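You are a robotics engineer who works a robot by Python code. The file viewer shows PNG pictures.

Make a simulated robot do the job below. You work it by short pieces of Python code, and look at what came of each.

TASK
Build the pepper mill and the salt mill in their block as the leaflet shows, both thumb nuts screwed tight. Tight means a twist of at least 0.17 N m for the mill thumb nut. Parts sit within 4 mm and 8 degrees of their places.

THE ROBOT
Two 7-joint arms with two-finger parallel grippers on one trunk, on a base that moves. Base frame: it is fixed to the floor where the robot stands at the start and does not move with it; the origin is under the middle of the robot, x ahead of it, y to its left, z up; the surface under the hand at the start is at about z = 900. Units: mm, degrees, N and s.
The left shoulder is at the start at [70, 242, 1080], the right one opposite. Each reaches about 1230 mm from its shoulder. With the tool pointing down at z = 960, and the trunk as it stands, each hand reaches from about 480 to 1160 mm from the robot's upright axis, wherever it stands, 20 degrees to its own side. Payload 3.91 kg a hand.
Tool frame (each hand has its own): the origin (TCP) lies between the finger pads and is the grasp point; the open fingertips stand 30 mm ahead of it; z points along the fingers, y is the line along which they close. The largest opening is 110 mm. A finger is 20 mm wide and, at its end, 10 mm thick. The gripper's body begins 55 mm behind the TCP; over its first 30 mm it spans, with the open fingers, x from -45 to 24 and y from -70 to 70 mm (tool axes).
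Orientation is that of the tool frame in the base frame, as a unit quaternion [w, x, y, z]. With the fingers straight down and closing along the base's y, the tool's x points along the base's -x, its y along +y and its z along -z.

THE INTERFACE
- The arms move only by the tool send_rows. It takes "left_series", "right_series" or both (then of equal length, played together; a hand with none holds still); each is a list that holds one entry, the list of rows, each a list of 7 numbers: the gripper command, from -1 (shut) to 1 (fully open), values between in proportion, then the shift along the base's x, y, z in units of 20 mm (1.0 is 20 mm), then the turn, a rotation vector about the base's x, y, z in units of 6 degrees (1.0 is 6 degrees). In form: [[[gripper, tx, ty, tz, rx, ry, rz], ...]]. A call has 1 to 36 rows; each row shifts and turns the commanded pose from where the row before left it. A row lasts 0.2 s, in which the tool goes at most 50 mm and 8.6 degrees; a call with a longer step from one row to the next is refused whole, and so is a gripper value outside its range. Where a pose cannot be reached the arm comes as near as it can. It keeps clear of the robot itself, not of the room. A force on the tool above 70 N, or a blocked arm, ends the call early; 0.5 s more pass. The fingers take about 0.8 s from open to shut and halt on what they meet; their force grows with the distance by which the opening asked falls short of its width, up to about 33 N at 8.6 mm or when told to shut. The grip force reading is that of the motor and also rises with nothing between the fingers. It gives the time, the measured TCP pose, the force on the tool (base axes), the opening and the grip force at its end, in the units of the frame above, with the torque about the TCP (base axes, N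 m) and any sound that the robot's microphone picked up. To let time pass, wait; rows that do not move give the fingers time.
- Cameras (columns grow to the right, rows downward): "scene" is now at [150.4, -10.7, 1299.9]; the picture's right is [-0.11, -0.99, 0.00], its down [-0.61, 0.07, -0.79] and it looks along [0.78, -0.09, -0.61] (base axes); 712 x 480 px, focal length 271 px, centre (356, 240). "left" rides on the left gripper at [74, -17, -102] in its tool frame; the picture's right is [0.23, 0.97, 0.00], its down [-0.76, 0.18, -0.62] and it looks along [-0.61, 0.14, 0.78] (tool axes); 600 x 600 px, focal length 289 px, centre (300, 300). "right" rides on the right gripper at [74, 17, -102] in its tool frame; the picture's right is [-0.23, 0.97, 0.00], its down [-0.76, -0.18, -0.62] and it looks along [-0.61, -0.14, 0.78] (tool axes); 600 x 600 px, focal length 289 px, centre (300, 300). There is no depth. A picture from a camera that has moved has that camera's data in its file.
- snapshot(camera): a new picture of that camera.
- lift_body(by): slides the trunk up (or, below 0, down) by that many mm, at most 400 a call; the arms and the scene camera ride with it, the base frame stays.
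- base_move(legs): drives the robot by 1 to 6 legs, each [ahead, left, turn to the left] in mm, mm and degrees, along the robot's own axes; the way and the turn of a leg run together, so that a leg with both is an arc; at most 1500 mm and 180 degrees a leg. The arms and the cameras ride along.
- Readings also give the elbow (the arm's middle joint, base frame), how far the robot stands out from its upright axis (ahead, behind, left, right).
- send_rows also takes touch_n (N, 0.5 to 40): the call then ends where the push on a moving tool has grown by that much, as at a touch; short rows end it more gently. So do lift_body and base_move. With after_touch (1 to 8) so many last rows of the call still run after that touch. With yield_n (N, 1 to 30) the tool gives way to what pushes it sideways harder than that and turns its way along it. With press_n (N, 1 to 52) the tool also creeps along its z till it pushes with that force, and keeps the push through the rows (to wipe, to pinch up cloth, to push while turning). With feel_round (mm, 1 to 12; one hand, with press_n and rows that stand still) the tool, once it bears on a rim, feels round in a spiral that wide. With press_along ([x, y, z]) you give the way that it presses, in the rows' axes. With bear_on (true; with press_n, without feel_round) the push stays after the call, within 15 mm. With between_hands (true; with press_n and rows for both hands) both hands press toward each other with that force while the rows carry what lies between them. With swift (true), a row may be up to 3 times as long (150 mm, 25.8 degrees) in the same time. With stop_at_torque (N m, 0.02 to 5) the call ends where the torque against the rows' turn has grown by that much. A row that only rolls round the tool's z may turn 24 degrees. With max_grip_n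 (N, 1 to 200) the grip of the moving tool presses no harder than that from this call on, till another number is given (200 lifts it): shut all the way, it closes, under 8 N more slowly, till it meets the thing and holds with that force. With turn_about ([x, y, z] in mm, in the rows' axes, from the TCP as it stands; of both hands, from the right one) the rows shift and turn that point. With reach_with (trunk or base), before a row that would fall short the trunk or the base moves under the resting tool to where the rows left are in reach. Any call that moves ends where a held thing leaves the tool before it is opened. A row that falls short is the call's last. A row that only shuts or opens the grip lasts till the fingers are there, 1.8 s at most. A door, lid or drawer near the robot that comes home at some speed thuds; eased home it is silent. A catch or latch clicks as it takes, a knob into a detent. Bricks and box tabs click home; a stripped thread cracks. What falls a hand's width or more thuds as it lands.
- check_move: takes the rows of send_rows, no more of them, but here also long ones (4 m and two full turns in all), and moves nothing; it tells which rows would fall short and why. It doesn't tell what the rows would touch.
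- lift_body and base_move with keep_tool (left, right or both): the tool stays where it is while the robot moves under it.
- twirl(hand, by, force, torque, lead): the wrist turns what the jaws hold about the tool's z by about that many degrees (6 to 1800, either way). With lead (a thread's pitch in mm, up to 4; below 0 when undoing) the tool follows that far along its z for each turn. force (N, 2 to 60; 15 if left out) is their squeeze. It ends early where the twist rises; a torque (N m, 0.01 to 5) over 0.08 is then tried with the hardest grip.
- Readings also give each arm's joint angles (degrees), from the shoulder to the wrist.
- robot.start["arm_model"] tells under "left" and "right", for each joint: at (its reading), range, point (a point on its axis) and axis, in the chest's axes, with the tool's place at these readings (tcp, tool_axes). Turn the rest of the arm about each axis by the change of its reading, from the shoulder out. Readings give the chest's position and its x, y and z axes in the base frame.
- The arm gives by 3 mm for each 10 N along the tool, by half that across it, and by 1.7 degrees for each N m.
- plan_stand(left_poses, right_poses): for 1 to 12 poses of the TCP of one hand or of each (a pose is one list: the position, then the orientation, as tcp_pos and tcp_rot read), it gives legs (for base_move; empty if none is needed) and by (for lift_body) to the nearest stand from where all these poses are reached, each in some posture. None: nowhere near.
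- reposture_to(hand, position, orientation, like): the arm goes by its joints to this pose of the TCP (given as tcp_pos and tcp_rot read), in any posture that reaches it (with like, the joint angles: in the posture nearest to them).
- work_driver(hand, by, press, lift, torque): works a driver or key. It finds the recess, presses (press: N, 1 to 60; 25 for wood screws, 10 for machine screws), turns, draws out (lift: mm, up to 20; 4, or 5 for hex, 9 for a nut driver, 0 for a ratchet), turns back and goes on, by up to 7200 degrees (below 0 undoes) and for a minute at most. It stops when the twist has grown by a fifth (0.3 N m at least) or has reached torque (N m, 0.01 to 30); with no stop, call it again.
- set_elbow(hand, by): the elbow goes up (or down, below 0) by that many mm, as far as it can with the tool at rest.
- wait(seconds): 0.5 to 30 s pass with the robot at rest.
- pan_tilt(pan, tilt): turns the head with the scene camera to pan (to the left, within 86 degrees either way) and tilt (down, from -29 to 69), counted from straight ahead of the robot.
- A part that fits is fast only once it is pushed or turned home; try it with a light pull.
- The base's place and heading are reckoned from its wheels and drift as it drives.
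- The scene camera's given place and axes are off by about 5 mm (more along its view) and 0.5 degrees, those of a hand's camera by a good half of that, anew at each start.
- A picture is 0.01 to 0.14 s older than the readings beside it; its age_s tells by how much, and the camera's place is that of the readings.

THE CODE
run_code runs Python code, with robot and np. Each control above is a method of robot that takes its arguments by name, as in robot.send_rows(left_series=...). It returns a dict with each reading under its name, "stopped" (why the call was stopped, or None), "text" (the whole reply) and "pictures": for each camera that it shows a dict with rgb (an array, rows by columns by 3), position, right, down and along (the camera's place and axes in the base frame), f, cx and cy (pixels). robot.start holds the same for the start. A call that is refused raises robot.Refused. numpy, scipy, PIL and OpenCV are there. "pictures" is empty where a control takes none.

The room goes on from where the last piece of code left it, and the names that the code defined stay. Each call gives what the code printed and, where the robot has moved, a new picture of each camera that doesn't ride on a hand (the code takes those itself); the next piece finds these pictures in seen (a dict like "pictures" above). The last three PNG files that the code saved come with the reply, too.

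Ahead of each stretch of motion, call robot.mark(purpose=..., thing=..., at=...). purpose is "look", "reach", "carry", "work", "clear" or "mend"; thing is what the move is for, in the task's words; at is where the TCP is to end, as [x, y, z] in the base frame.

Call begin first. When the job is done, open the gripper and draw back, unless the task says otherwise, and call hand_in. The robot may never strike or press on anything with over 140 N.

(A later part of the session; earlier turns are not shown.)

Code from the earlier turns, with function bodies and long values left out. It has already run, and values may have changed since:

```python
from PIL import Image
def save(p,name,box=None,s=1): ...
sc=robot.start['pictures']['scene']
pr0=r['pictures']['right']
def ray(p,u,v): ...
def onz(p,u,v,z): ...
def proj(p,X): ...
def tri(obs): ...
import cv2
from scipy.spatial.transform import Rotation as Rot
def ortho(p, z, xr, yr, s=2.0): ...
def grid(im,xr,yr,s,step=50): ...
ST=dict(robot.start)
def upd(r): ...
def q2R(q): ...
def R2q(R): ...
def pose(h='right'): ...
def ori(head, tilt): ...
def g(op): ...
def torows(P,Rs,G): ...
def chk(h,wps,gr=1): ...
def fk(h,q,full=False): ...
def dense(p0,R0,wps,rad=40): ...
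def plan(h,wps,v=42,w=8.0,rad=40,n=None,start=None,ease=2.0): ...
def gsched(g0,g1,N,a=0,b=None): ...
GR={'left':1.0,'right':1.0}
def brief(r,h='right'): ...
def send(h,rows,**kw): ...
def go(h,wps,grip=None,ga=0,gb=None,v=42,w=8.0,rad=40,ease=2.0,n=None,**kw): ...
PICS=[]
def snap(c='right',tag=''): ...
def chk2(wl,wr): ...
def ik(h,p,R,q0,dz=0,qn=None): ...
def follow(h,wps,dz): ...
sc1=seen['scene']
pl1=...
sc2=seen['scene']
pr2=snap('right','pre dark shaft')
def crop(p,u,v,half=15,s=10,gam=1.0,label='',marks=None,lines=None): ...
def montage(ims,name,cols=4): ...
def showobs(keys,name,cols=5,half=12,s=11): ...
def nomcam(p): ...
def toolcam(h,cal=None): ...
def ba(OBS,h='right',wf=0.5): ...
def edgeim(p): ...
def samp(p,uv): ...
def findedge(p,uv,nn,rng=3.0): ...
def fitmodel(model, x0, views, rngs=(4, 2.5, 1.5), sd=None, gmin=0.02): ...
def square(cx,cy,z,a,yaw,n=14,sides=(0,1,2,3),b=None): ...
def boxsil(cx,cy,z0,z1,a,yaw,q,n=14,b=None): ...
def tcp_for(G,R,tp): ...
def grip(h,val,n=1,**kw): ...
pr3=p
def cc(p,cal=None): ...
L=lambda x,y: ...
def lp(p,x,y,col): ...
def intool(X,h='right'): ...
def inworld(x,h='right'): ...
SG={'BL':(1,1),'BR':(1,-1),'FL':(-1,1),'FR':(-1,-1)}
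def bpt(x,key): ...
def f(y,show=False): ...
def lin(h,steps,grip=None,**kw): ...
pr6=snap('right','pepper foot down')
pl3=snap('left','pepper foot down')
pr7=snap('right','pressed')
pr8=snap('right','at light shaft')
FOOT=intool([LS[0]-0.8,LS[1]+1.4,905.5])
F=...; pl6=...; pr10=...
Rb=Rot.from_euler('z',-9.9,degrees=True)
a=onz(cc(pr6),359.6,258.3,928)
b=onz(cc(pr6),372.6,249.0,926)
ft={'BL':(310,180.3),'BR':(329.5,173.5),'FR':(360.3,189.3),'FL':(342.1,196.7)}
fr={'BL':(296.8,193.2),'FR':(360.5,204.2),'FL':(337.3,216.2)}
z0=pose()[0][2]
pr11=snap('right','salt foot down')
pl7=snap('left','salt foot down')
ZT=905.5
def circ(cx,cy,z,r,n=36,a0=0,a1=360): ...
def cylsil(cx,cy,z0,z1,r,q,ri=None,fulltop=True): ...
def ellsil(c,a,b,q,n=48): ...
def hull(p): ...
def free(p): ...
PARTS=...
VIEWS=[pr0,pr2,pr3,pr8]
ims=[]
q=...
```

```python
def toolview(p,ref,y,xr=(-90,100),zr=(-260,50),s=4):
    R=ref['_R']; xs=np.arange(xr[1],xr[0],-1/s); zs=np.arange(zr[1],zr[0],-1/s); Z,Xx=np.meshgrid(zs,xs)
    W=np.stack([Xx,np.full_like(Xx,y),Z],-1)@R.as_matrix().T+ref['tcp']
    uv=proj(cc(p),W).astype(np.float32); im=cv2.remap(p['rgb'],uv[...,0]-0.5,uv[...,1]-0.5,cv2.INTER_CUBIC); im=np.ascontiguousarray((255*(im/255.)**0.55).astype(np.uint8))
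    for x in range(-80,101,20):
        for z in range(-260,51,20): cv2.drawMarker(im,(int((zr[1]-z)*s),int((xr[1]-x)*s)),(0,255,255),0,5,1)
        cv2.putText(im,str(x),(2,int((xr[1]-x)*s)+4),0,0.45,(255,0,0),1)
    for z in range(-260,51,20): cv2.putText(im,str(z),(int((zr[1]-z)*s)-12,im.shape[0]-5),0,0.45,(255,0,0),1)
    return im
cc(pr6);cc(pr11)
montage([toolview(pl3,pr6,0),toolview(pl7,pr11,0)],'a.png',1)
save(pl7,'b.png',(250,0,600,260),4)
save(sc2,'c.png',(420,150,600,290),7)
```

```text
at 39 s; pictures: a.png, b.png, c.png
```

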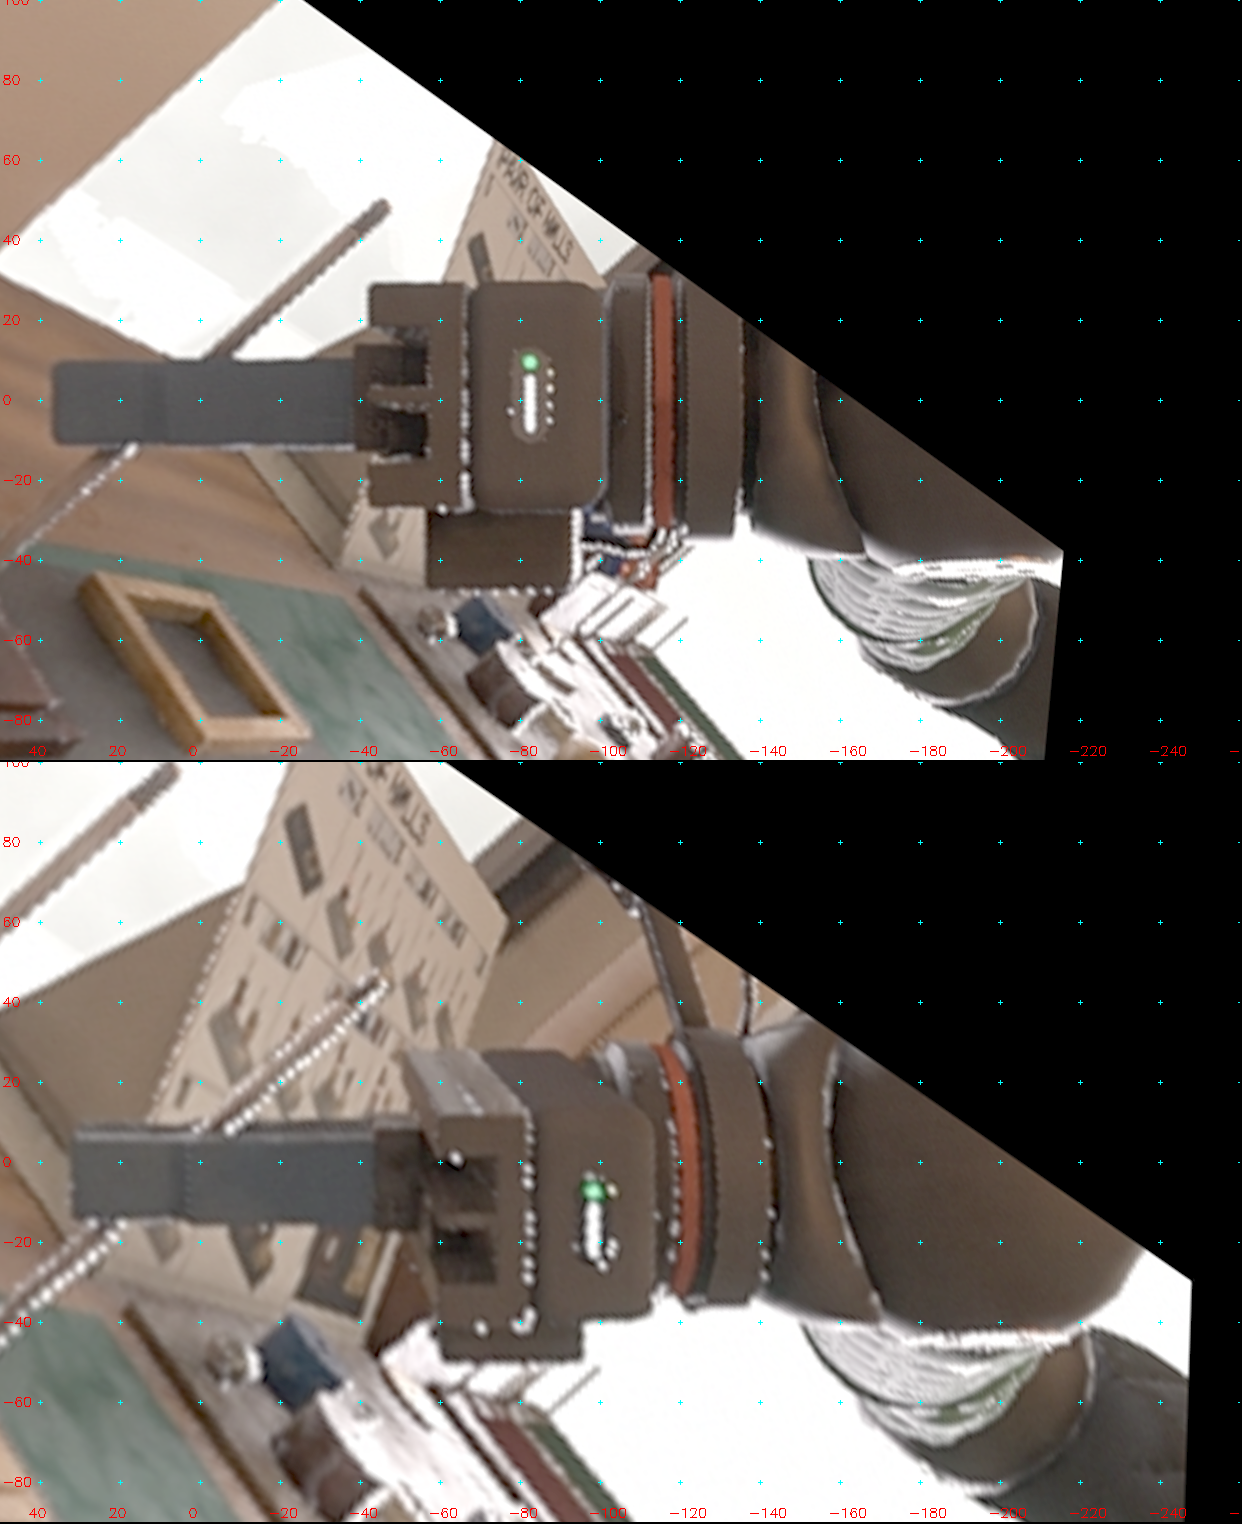

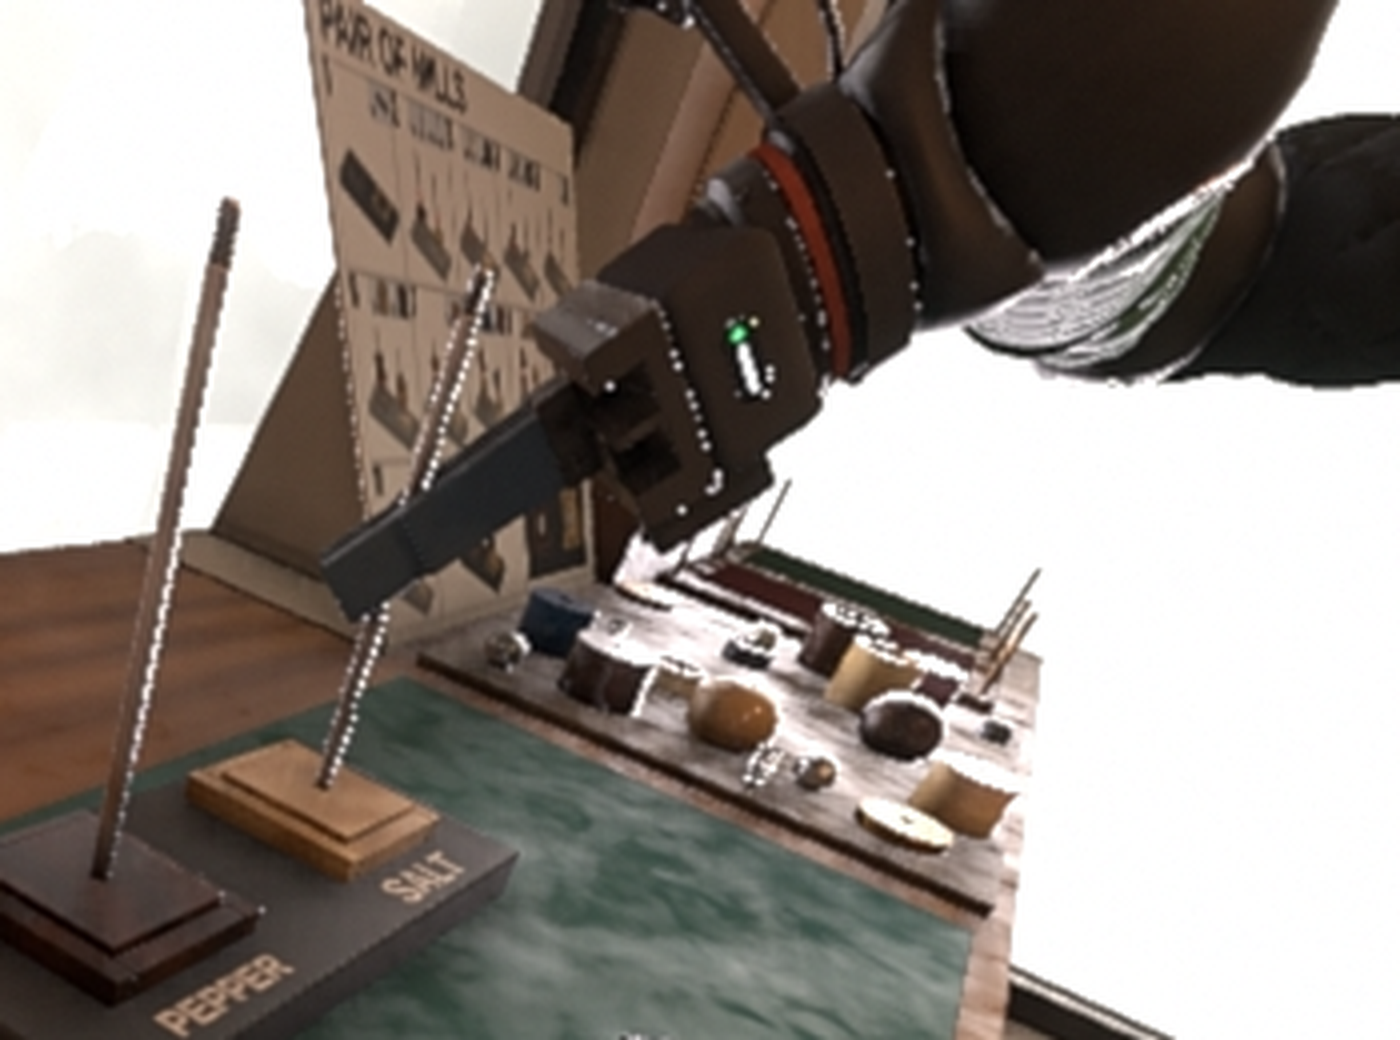

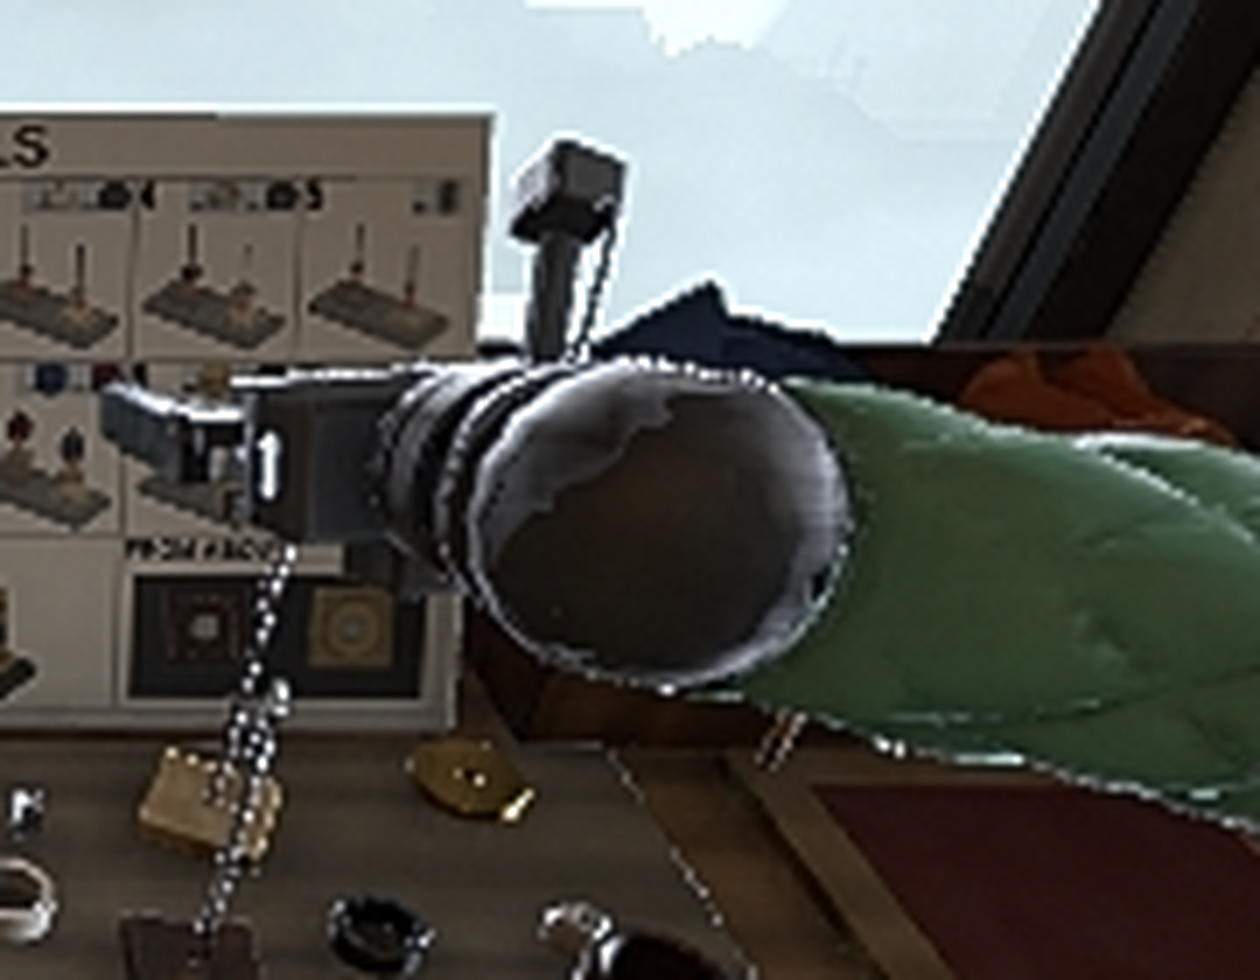

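```python
sc3=seen['scene']
# rough places of the near row from the first pictures
def P0(x,y,z): return onz(cc(pr0),x/2,y/2,z).round(1)
print('nutA',P0(830,142,ZT+10),'nutB',onz(cc(pr3),92,140,ZT+10).round(1),'sprA',onz(cc(pr3),60,337,ZT+11).round(1),'sprB',onz(cc(pr3),250,167.5,ZT+11).round(1),'dhead',P0(518,110,ZT+33),'red',P0(170,155,ZT+30))
for n_,(x,y,z) in dict(bcone=(900,778,ZT+8),lup=(348,721,ZT+30),plateA=(190,722,ZT+6),red=(870,662,ZT+30),dhead=(524,655,ZT+33),blue=(260,463,ZT+30),dtube=(795,573,ZT+42),ltube=(678,608,ZT+42)).items():
    print(n_,onz(sc,350+x/4,80+y/4,z).round(1))
print('pin1',tri([(sc,661,244),(sc1,598,316)]),tri([(sc,640,268),(sc1,584,332)]))
print('pin2',tri([(sc,571,180),(sc1,539,243)]),tri([(sc,560,201),(sc1,529,260)]))
save(sc3,'a.png',(360,230,640,360),5)
```

```text
nutA [ 623.2 -163.2  915.5] nutB [ 815.5 -164.3  915.5] sprA [ 653.4 -127.7  916.5] sprB [ 769.2 -298.7  916.5] dhead [ 572.8 -324.6  938.5] red [ 548.6 -509.2  935.5]
bcone [ 484.  -488.6  913.5]
lup [ 532.4 -216.6  935.5]
plateA [ 566.1 -146.3  911.5]
red [ 546.9 -510.2  935.5]
dhead [ 569.6 -326.6  938.5]
blue [ 796.7 -248.   935.5]
dtube [ 614.  -509.8  947.5]
ltube [ 589.3 -422.8  947.5]
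pin1 (array([ 487.38142675, -635.95902658,  975.98691021]), [array([-0.1, -0.1]), array([0.1, 0. ])]) (array([ 482.63280666, -627.860099  ,  918.06281176]), [array([-0.1, -0.1]), array([0.1, 0. ])])
pin2 (array([ 775.1182551 , -682.67649409,  969.96064798]), [array([0.4, 0.1]), array([-0.3, -0.1])]) (array([ 749.53857619, -653.45773433,  920.281124  ]), [array([-0.2, -0.1]), array([0.1, 0.1])])
at 39 s; pictures: a.png
```

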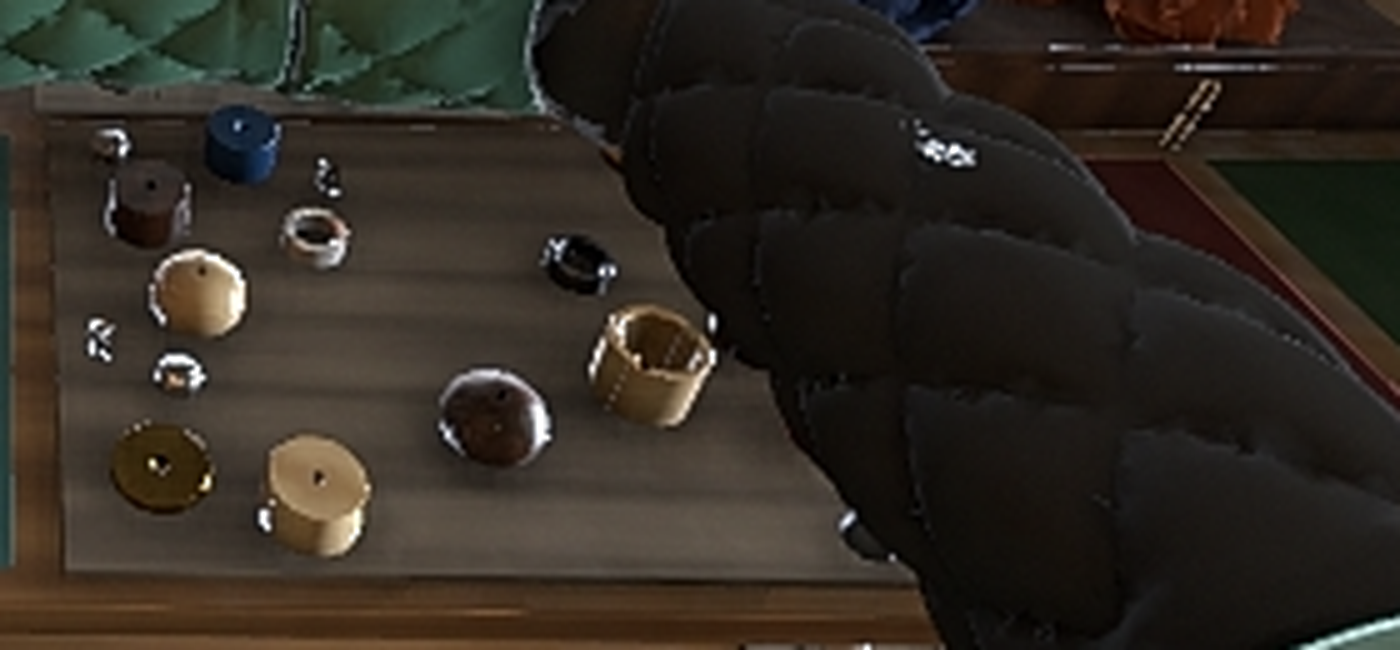

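```python
W={ # x,y,r,h
'bcone':[486,-488,13.5,16],'wcone':[674.4,-515.5,13.5,16],'bring':[681,-429,19.5,12],'wring':[722,-273.6,19.5,12],
'sprA':[653.4,-127.7,6.5,22],'sprB':[769.2,-298.7,6.5,22],'dtube':[617,-508.5,26,42],'ltube':[593,-421,26,42],
'plateA':[568.5,-145,26,6],'plateB':[775.6,-517.4,26,6],'red':[549,-509,22.5,30],'blue':[803.2,-247.8,22.5,30],
'dup':[754.3,-175.4,25,30],'lup':[535,-215.5,25,30],'dhead':[572.8,-324.6,26,34],'lhead':[678.2,-186.7,26,34],'nutA':[623.2,-163.2,13,21],'nutB':[815.5,-164.3,13,21]}
ORDER=list(W)
def boxpts(xr,yr,zr,st=4):
    ax=[np.linspace(a,b,max(2,int(abs(b-a)/st)+1)) for a,b in(xr,yr,zr)]
    G=np.stack(np.meshgrid(*ax,indexing='ij'),-1); m=np.zeros(G.shape[:3],bool); m[[0,-1]]=1;m[:,[0,-1]]=1;m[:,:,[0,-1]]=1
    return G[m]
BODY=np.vstack([boxpts((-24,24),(-70,70),(-112,-55)),boxpts((-47,-24),(-30,30),(-95,-55)),boxpts((-36,36),(-36,36),(-160,-112)),boxpts((-48,48),(-48,48),(-240,-160),8)])
def fingers(op):
    L=[]
    for s in(-1,1):
        L+=[boxpts((-10,10),(s*op/2,s*(op/2+10)),(8,30),2.5),boxpts((-10,10),(s*op/2,s*(op/2+15)),(-42,8),3),boxpts((-13,13),(s*op/2,s*(op/2+15)),(-55,-42),3)]
    return np.vstack(L)
def cyld(P,x,y,r,z1):
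    a=np.hypot(P[:,0]-x,P[:,1]-y)-r; b=P[:,2]-z1
    return np.where((a>0)&(b>0),np.hypot(a,b),np.maximum(a,b)).min()
FIX={'pin1':(485,-632,8,980),'pin2':(750,-655,8,985)}
def clear(T,R,op,present,skip=None):
    P=R.apply(np.vstack([BODY,fingers(op)]))+T; out=[]
    for k in present:
        if k!=skip: x,y,r,h=W[k]; out.append((cyld(P,x,y,r,ZT+h),k))
    for k,v in FIX.items(): out.append((cyld(P,*v),k))
    e=Rot.from_euler('z',-6.4,degrees=True).inv().apply(P-[485,-632,0])
    out.append((np.maximum(e[:,1]-22,P[:,2]-925).min(),'board'))
    out.append(((851-(P[:,1]+375)*-0.112+(P[:,2]-912)*0.48-P[:,0]).min()*0.9,'leaflet'))
    return min(out)
def grasp(k,head,tilt,tz=19,low=1.5):
    x,y,r,h=W[k]; R=ori(head,tilt); t=np.radians(tilt)
    drop=(30-tz)*np.cos(t)+10*np.sin(t)
    return tcp_for([x,y,ZT+low+drop],R,[0,0,tz]),R
for i,k in enumerate(ORDER[:16]):
    pres=ORDER[i+(0 if i%2==0 else -1):]
    x,y,r,h=W[k]; low=1.5 if h<20 else (5 if h<25 else 8)
    s=k.ljust(7)
    for hd in(-60,-45,-30,-15,0,15,30,45,60,75,90):
        T,R=grasp(k,hd,42,19,low); c_,w_=clear(T,R,2*r+14,pres,k); s+=f' {hd}:{c_:.0f}({w_[:4]})'
    print(s)
```

```text
bcone   -60:15(red) -45:22(red) -30:28(red) -15:32(red) 0:26(red) 15:19(red) 30:12(red) 45:10(red) 60:10(red) 75:8(red) 90:5(red)
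wcone   -60:-12(dtub) -45:-8(dtub) -30:-4(dtub) -15:-1(dtub) 0:-0(dtub) 15:-4(dtub) 30:-8(dtub) 45:-12(dtub) 60:-8(dtub) 75:-4(dtub) 90:-3(dtub)
bring   -60:8(ltub) -45:4(ltub) -30:-2(ltub) -15:-2(ltub) 0:-2(ltub) 15:-2(ltub) 30:-2(dtub) 45:-2(dtub) 60:-2(dtub) 75:-2(dtub) 90:8(dtub)
wring   -60:6(lhea) -45:6(lhea) -30:6(lhea) -15:18(lhea) 0:21(lhea) 15:18(sprB) 30:10(sprB) 45:8(sprB) 60:9(sprB) 75:4(sprB) 90:2(sprB)
sprA    -60:7(nutA) -45:10(nutA) -30:5(nutA) -15:2(nutA) 0:3(nutA) 15:8(nutA) 30:9(lhea) 45:5(lhea) 60:0(lhea) 75:1(lhea) 90:5(lhea)
sprB    -60:4(blue) -45:9(blue) -30:11(blue) -15:12(blue) 0:11(blue) 15:13(blue) 30:18(blue) 45:23(blue) 60:25(blue) 75:21(blue) 90:15(blue)
dtube   -60:-2(red) -45:4(red) -30:9(ltub) -15:7(ltub) 0:14(ltub) 15:16(red) 30:12(red) 45:5(red) 60:-2(red) 75:-5(red) 90:-0(red)
ltube   -60:12(dhea) -45:12(dhea) -30:19(dhea) -15:18(dhea) 0:19(dtub) 15:17(dtub) 30:14(dtub) 45:8(dtub) 60:9(dtub) 75:4(dtub) 90:4(dtub)
plateA  -60:11(lup) -45:8(lup) -30:6(lup) -15:4(lup) 0:-1(lup) 15:2(lup) 30:10(lup) 45:1(nutA) 60:0(nutA) 75:0(nutA) 90:-3(nutA)
plateB  -60:18(leaf) -45:22(leaf) -30:29(leaf) -15:38(leaf) 0:39(leaf) 15:30(leaf) 30:23(leaf) 45:15(pin2) 60:16(leaf) 75:13(leaf) 90:5(leaf)
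red     -60:68(dhea) -45:67(boar) -30:62(boar) -15:48(boar) 0:42(boar) 15:26(pin1) 30:23(pin1) 45:16(pin1) 60:19(pin1) 75:16(pin1) 90:27(boar)
blue    -60:16(dup) -45:16(dup) -30:16(dup) -15:17(dup) 0:13(dup) 15:14(dup) 30:18(dup) 45:21(dup) 60:21(dup) 75:21(leaf) 90:10(leaf)
dup     -60:-0(lhea) -45:1(lhea) -30:8(lhea) -15:12(lhea) 0:12(lhea) 15:12(lhea) 30:12(lhea) 45:9(lhea) 60:2(lhea) 75:-1(lhea) 90:3(lhea)
lup     -60:44(nutA) -45:45(nutA) -30:46(nutA) -15:47(dhea) 0:45(dhea) 15:43(dhea) 30:40(dhea) 45:30(dhea) 60:28(dhea) 75:16(dhea) 90:12(dhea)
dhead   -60:70(lhea) -45:79(nutA) -30:96(nutA) -15:102(lhea) 0:105(lhea) 15:112(lhea) 30:118(nutA) 45:127(nutA) 60:122(boar) 75:122(lhea) 90:112(lhea)
lhead   -60:17(nutA) -45:24(nutA) -30:28(nutA) -15:28(nutA) 0:24(nutA) 15:17(nutA) 30:8(nutA) 45:3(nutA) 60:3(nutA) 75:3(nutA) 90:2(nutA)
at 39 s; pictures: none, as the robot has not moved
```

```python
for k,pres in(('wcone',ORDER[1:]),('bring',ORDER[2:])):
    for tilt in(42,38,34):
        x,y,r,h=W[k]; s=k+str(tilt)
        for hd in(-20,-10,0,10,20,80,90,100,110,120,130,140):
            T,R=grasp(k,hd,tilt,19,1.5); c_,w_=clear(T,R,2*r+14,pres,k); s+=f' {hd}:{c_:.0f}({w_[:4]})'
        print(s)
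pl2_=dict(pl1); cc(pl1)
im=toolview(sc2,pl1,-17,xr=(-60,120),zr=(-200,50),s=4); Image.fromarray(im).save('a.png')
p0,R0=pose()
for k,hd in(('bcone',0),('bcone',15),('wcone',115),('bring',100),('wring',5),('sprA',25),('sprB',35),('dtube',12),('ltube',5),('plateA',30),('red',5),('lup',20)):
    T,R=grasp(k,hd,42); print(k,hd,chk('right',[(p0+[-60,-20,60],R0),(T+[0,0,120],R),(T,R)]))
```

```text
wcone42 -20:-2(dtub) -10:1(dtub) 0:-0(dtub) 10:-3(dtub) 20:-6(dtub) 80:-4(dtub) 90:-3(dtub) 100:-1(dtub) 110:-2(dtub) 120:-1(dtub) 130:3(dtub) 140:8(dtub)
wcone38 -20:-1(dtub) -10:4(dtub) 0:2(dtub) 10:-1(dtub) 20:-3(dtub) 80:-4(dtub) 90:-3(dtub) 100:-1(dtub) 110:-2(dtub) 120:-0(dtub) 130:3(dtub) 140:8(dtub)
wcone34 -20:2(dtub) -10:6(dtub) 0:5(dtub) 10:1(dtub) 20:-2(dtub) 80:-4(dtub) 90:-4(dtub) 100:-1(dtub) 110:-2(dtub) 120:-0(dtub) 130:3(dtub) 140:8(dtub)
bring42 -20:-2(ltub) -10:-2(ltub) 0:-2(ltub) 10:-2(ltub) 20:-2(dtub) 80:-2(dtub) 90:8(dtub) 100:13(dtub) 110:13(dtub) 120:19(dtub) 130:28(ltub) 140:33(ltub)
bring38 -20:4(ltub) -10:4(ltub) 0:4(ltub) 10:4(ltub) 20:4(dtub) 80:4(dtub) 90:9(dtub) 100:18(dtub) 110:18(dtub) 120:21(dtub) 130:29(ltub) 140:34(ltub)
bring34 -20:9(ltub) -10:9(ltub) 0:9(ltub) 10:9(ltub) 20:9(dtub) 80:9(dtub) 90:12(dtub) 100:22(dtub) 110:22(dtub) 120:24(dtub) 130:29(ltub) 140:34(ltub)
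bcone 0 right hand would fall short: row 2, 3 (row 2: joint 4 at its end (1 is at the shoulder); short by 281.0 mm and 8.0 degrees; another posture of the arm reaches the last pose; with reach_with the robot looks for a place from which the rows are in reach)
bcone 15 right hand would fall short: row 2, 3 (row 2: joint 4 at its end (1 is at the shoulder); short by 261.0 mm and 2.0 degrees; another posture of the arm reaches the last pose; with reach_with the robot looks for a place from which the rows are in reach)
wcone 115 every row is in reach
bring 100 every row is in reach
wring 5 every row is in reach
sprA 25 every row is in reach
sprB 35 every row is in reach
dtube 12 every row is in reach
ltube 5 every row is in reach
plateA 30 right hand would fall short: row 2 (row 2: joint 4 at its end (1 is at the shoulder); short by 10.0 mm and 0.0 degrees; another posture of the arm reaches the last pose; with reach_with the robot looks for a place from which the rows are in reach)
red 5 every row is in reach
lup 20 right hand would fall short: row 2, 3 (row 2: joint 4 at its end (1 is at the shoulder); short by 94.0 mm and 0.0 degrees; another posture of the arm reaches the last pose; with reach_with the robot looks for a place from which the rows are in reach)
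at 39 s; pictures: scene, a.png
```

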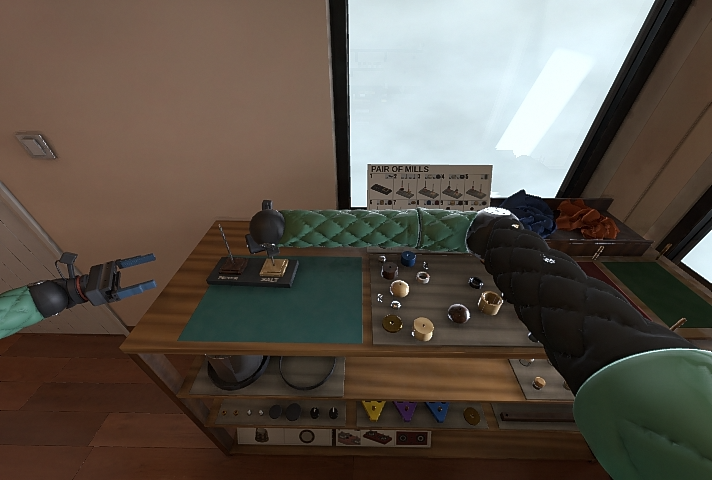

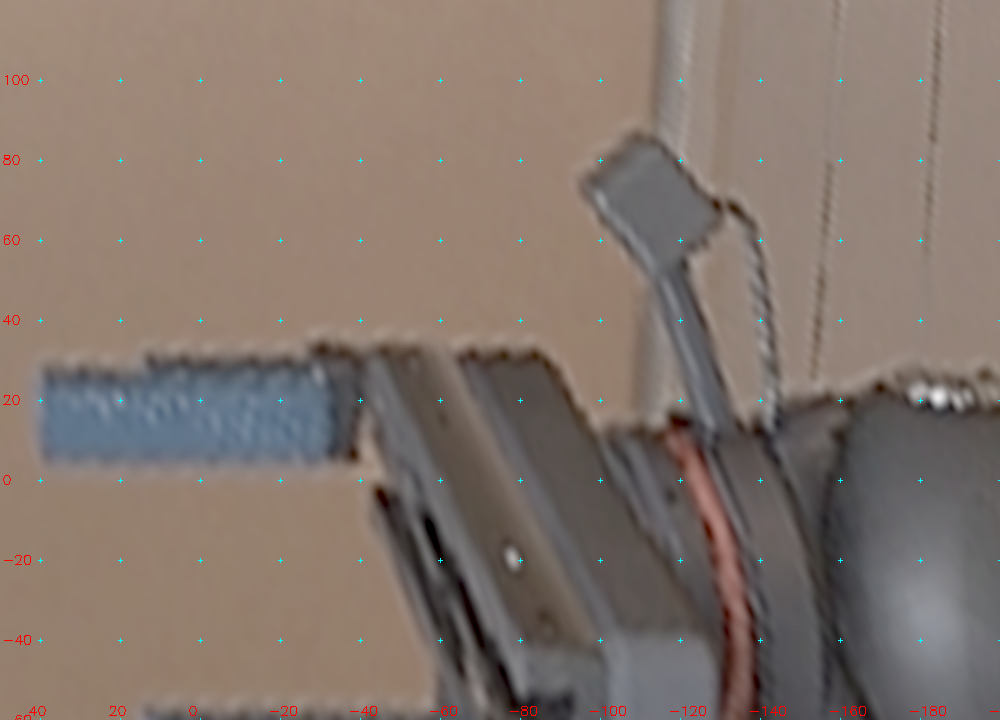

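```python
def safe_go(h,wps,grip=None,**kw):
    P,Q=plan(h,wps,kw.get('v',42),kw.get('w',8),ease=kw.get('ease',2)); rows=torows(P,Q,[GR[h]]*len(P))
    if len(rows)>36: print('long path',len(rows)); P=P[::2];Q=Q[::2]; rows=torows(P,Q,[GR[h]]*len(P))
    t=robot.check_move(**{h+'_series':[rows]})['text']
    if 'short' in t: print(t); raise RuntimeError('out of reach')
    return go(h,wps,grip,**kw)
def hvec(R):
    x=R.apply([1,0,0]); h=np.array([x[0],x[1],0]); return h/np.linalg.norm(h)
TILT=34
p0,R0=pose()
robot.mark(purpose='clear',thing='salt mill shaft',at=(p0-hvec(R0)*60+[0,0,20]).round(1).tolist())
r=lin('right',[((0,0,0),2)],grip=g(30))
p0,R0=pose()
T_,R_=grasp('bcone',12,TILT,19,2)
robot.mark(purpose='reach',thing='pepper mill grinding cone',at=T_.round(1).tolist())
wps=[(p0-hvec(R0)*75+[0,0,15],R0,30),((620,-300,1020),ori(14,36),120),((520,-470,1000),R_,40),(T_+[0,0,45],R_)]
r=safe_go('right',wps,g(46),v=45,ease=3); print((T_+[0,0,45]).round(1),ST['right_joint angles'],ST['right_elbow'])
p=snap('right','pre bcone'); q=cc(p); x,y,rr_,h=W['bcone']
montage([crop(p,*proj(q,[x,y,ZT+8]),50,9,0.6,'',[proj(q,[x,y,ZT+16])],[proj(q,circ(x,y,ZT,13)[0])])],'a.png',1); save(p,'b.png',(0,0,600,380),2)
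pl8=snap('left','both shafts'); save(pl8,'c.png',(200,0,450,280),4)
```

```text
t 39.6 stop None pos [803.2, 184.0, 1018.2] F [0.2, 0.2, -0.6] T [-0.01, 0.02, -0.05] op 30.4 gf 0.0
   >> right joints allow a turn about the tool's z of: [130.0, -290.0]
t 44.7 stop None pos [476.0, -488.7, 983.7] F [-0.1, -0.1, 0.0] T [0.02, 0.0, 0.01] op 46.3 gf 0.1
   >> right joints allow a turn about the tool's z of: [140.0, -260.0]
[ 475.6 -490.2  983. ] [67.7, 103.5, -94.3, 139.9, -131.1, 40.6, 41.8] [-13.3, -777.2, 1327.8]
at 45 s; pictures: scene, a.png, b.png, c.png
```

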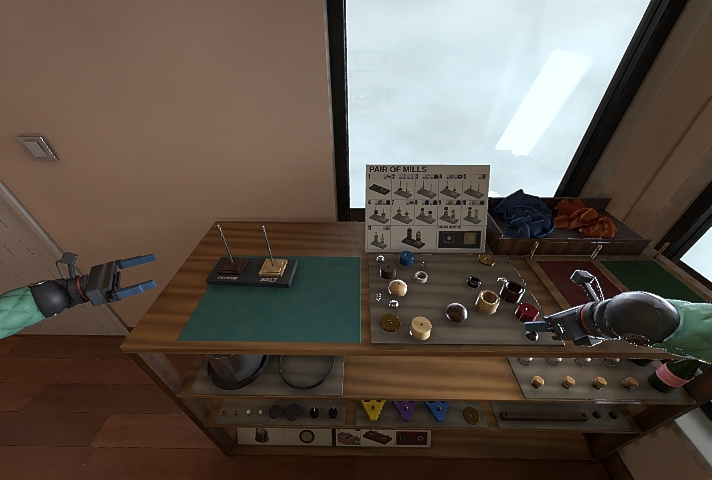

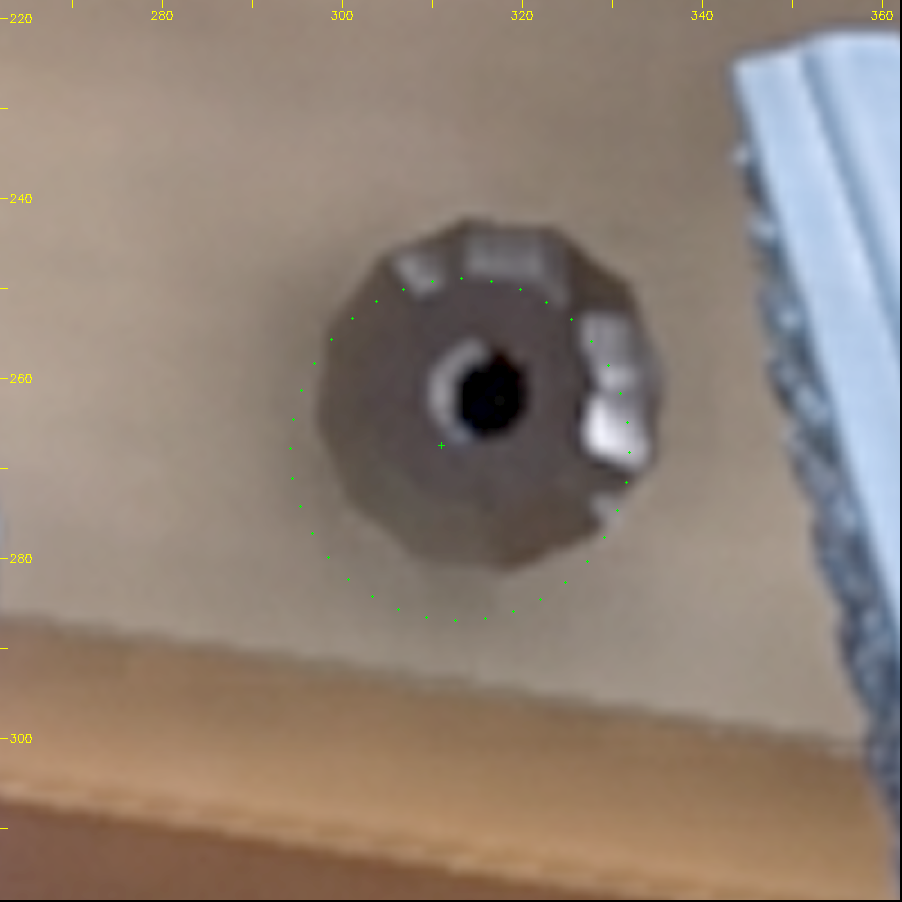

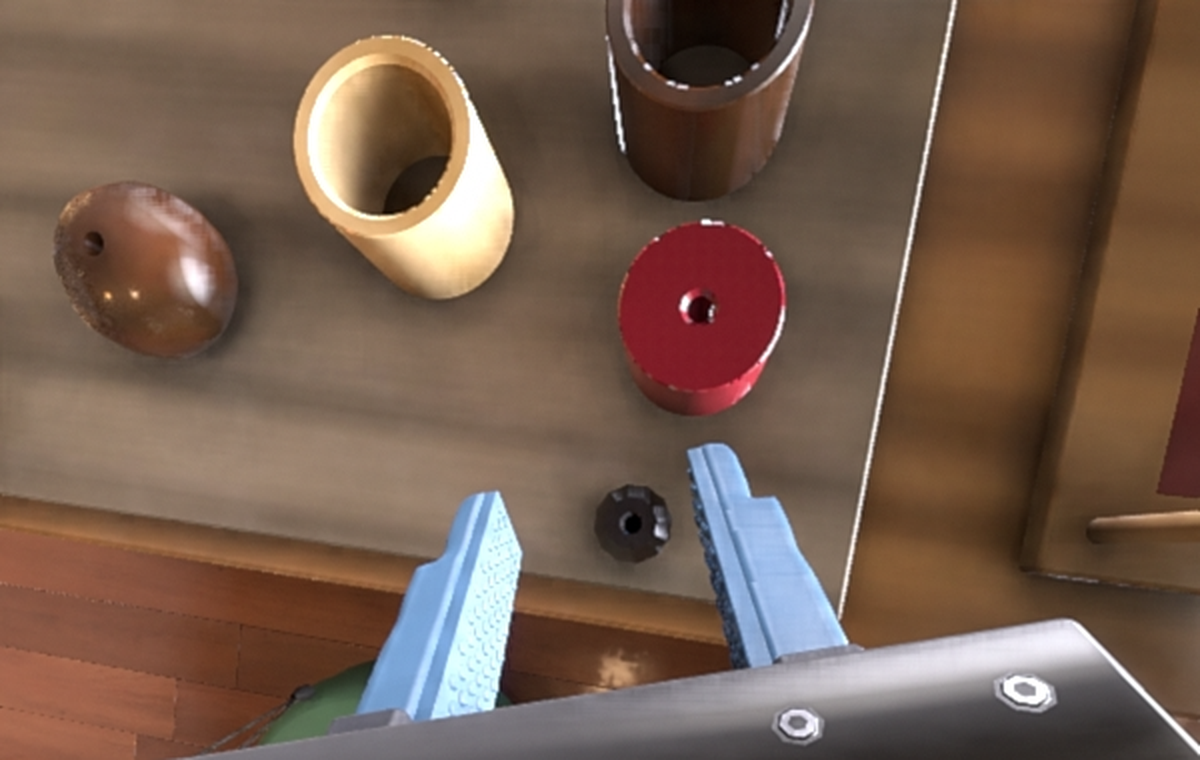

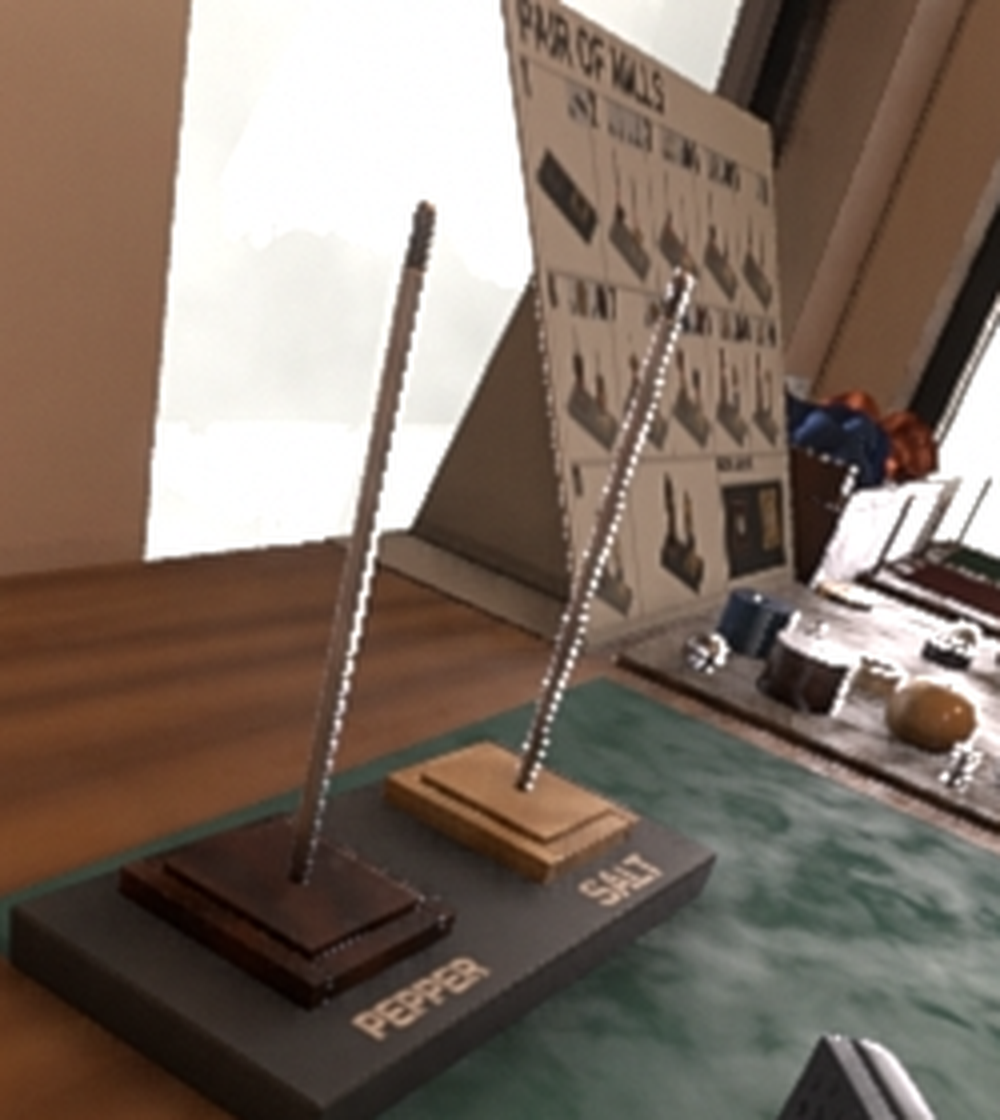

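```python
pb=PICS[-2]; q=cc(pb)
def gon(cx,cy,z,r,yaw,n=12,m=4):
    P=[];T=[]
    for k in range(n):
        an=np.radians(yaw+360/n*k); e=np.array([np.cos(an),np.sin(an),0]); t=np.array([-e[1],e[0],0]); L=2*r*np.tan(np.pi/n)
        for s in np.linspace(-0.36,0.36,m): P.append(np.array([cx,cy,z])+e*r+t*s*L);T.append(t)
    return np.array(P),np.array(T)
c0=onz(q,316.4,261.9,ZT+7); best=None
for yw in(0,8,15,23):
    x,e,E=fitmodel(lambda x,q:gon(x[0],x[1],ZT+7,x[2],x[3]),[c0[0],c0[1],12.3,yw],[(pb,None)],rngs=(2,1.5,1.5)); print(x.round(2),round(e,3))
    if best is None or e<best[0]: best=(e,x)
xc=best[1]; print('hole',onz(q,315.2,261.3,ZT+16))
ims=[crop(pb,316,262,52,3,0.7,'',[],[proj(q,gon(xc[0],xc[1],ZT+7,xc[2],xc[3])[0])])]
for k,x0 in dict(red=[549,-509,30,22.5],ltube=[593,-421,42,26,20],dtube=[617,-508.5,42,26,20]).items():
    md=lambda x,q: cylsil(x[0],x[1],ZT,ZT+x[2],x[3],q,x[4] if len(x)>4 else None)
    x,e,E=fitmodel(md,x0,[(pb,free(pb))],rngs=(5,4,2.5,1.5),sd=[5,5,2,1,1][:len(x0)]); print(k,x.round(1),round(e,2))
    ims.append(crop(pb,*proj(q,[x[0],x[1],ZT+x[2]/2]),78,2,0.7,k,[],[proj(q,md(x,q)[0])])); W[k][:2]=x[:2]
for k,vs in(('dhead',[pb,pr0]),('lhead',[pr3,pr2,pr0])):
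    md=lambda x,q: ellsil(np.array([x[0],x[1],ZT+x[4]]),x[2],x[3],q)
    x,e,E=fitmodel(md,W[k][:2]+[25,19,17],[(v,free(v)) for v in vs],rngs=(5,4,2.5,1.5)); print(k,x.round(1),round(e,2)); q2=cc(vs[0])
    ims.append(crop(vs[0],*proj(q2,[x[0],x[1],ZT+17]),52,3,0.7,k,[proj(q2,[x[0],x[1],ZT+x[4]+x[3]])],[proj(q2,md(x,q2)[0])]))
montage(ims,'a.png',3)
```

```text
[ 489.87 -490.65   12.56   -7.46] 0.094
[ 489.86 -490.56   12.53    9.84] 0.326
[ 489.87 -490.65   12.56   22.52] 0.094
[ 489.87 -490.65   12.56   22.52] 0.098
hole [ 489.92072989 -490.55954651  921.5       ]
red [ 547.8 -509.7   33.    21.8] 0.24
ltube [ 593.1 -422.1   38.8   26.3   19.6] 0.21
dtube [ 619.7 -509.7   39.    25.9   19.9] 0.22
dhead [ 573.4 -324.3   26.5   22.4   12.9] 0.41
lhead [ 678.2 -186.4   27.5   23.    10.5] 0.24
at 45 s; pictures: a.png
```

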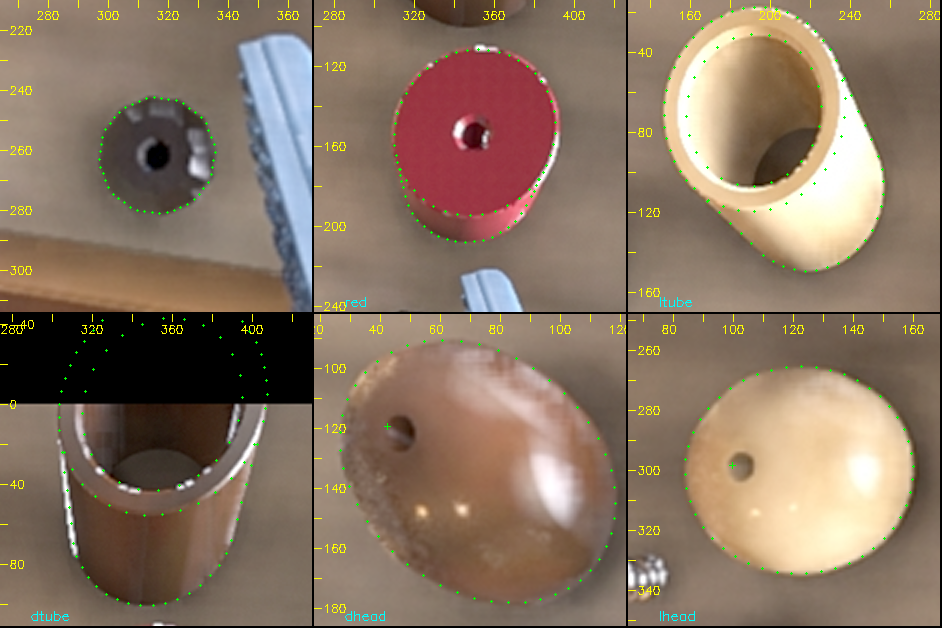

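```python
W['bcone'][:2]=[489.9,-490.6]; W['ltube'][3]=40; W['dtube'][3]=40
PRES=list(ORDER)
T_,R_=grasp('bcone',22.5,TILT,19,2); print(clear(T_,R_,42,PRES,'bcone'))
robot.mark(purpose='reach',thing='pepper mill grinding cone',at=T_.round(1).tolist())
r=go('right',[(T_+[0,0,16],R_,10),(T_,R_)],grip=g(40),v=12,w=4,ease=1.5,touch_n=5); print(T_.round(1))
p=snap('right','at bcone'); q=cc(p)
x,e,E=fitmodel(lambda x,q:gon(x[0],x[1],ZT+7,x[2],x[3]),[489.9,-490.6,12.5,22.5],[(p,free(p))],rngs=(4,2,1.5)); print(x.round(2),round(e,3),'in tool',intool([x[0],x[1],ZT+16.7]).round(1),'low corner',inworld([-10,0,30]).round(1))
montage([crop(p,*proj(q,[x[0],x[1],ZT+8]),60,7,0.6,'',[proj(q,[x[0],x[1],ZT+16])],[proj(q,gon(x[0],x[1],ZT+7,x[2],x[3])[0])])],'a.png',1)
```

```text
(np.float64(10.427875535680784), 'red')
t 47.4 stop None pos [480.5, -493.2, 938.6] F [-1.6, 0.6, 0.9] T [-0.01, 0.0, -0.02] op 40.3 gf 0.0
   >> right joints allow a turn about the tool's z of: [150.0, -240.0]
[ 480.1 -494.7  938. ]
[ 490.33 -488.75   12.55   21.83] 0.285 in tool [-0.2 -0.3 19.6] low corner [ 488.3 -490.   908.1]
at 47 s; pictures: scene, a.png
```

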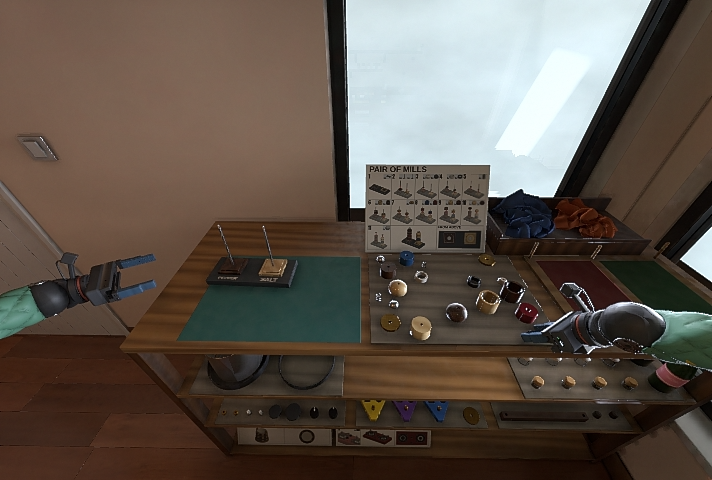

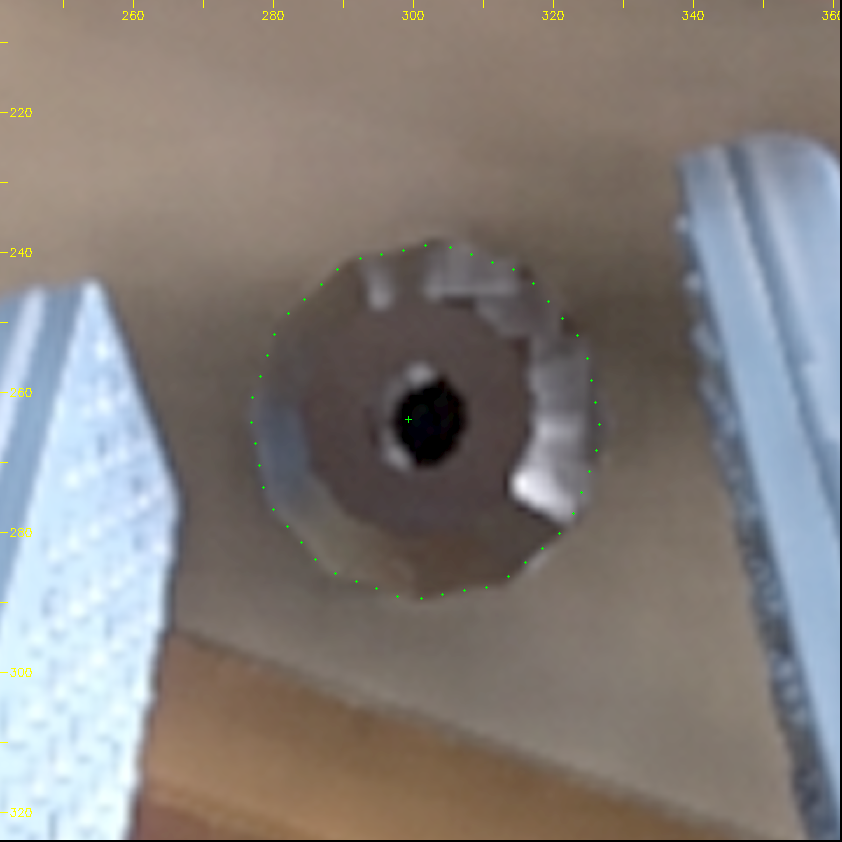

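```python
d=hvec(pose()[1])*1.8+[0,0,-0.6]
r=send('right',[[g(34)]+list(d/20)+[0,0,0],[-1,0,0,0,0,0,0]],max_grip_n=20)
p=snap('right','bcone held'); q=cc(p); pheld=p
x,e,E=fitmodel(lambda x,q:gon(x[0],x[1],ZT+7,x[2],x[3]),[490.3,-488.8,12.5,22.5],[(p,free(p))],rngs=(4,2,1.5)); print(x.round(2),round(e,3))
BOT=intool([x[0],x[1],ZT+0.5]); print('bottom in tool',BOT.round(1),'low corner',inworld([-10,0,30]).round(1))
montage([crop(p,*proj(q,[x[0],x[1],ZT+8]),60,7,0.6,'',[proj(q,[x[0],x[1],ZT+16])],[proj(q,gon(x[0],x[1],ZT+7,x[2],x[3])[0])])],'a.png',1)
for nm,pp,uv in(('pep',pr7,(242.5,230)),('salt',pr11,(247.5,234.5))):
    print(nm,onz(cc(pp),*uv,1083.5).round(1))
montage([crop(pr7,245,232,25,10,0.8,'',[(242.5,230)]),crop(pr11,245,232,25,10,0.8,'',[(247.5,234.5)])],'b.png',2)
```

```text
t 48.5 stop None pos [481.7, -492.9, 938.5] F [-1.4, 0.2, 2.5] T [0.03, 0.05, 0.03] op 24.4 gf 18.9
   >> right joints allow a turn about the tool's z of: [150.0, -250.0]
[ 491.26 -488.5    12.59   23.52] 0.169
bottom in tool [-9.5 -0.4 32.8] low corner [ 489.6 -489.6  908.1]
pep [ 829.1  315.5 1083.5]
salt [ 808.5  187.7 1083.5]
at 49 s; pictures: scene, a.png, b.png
```

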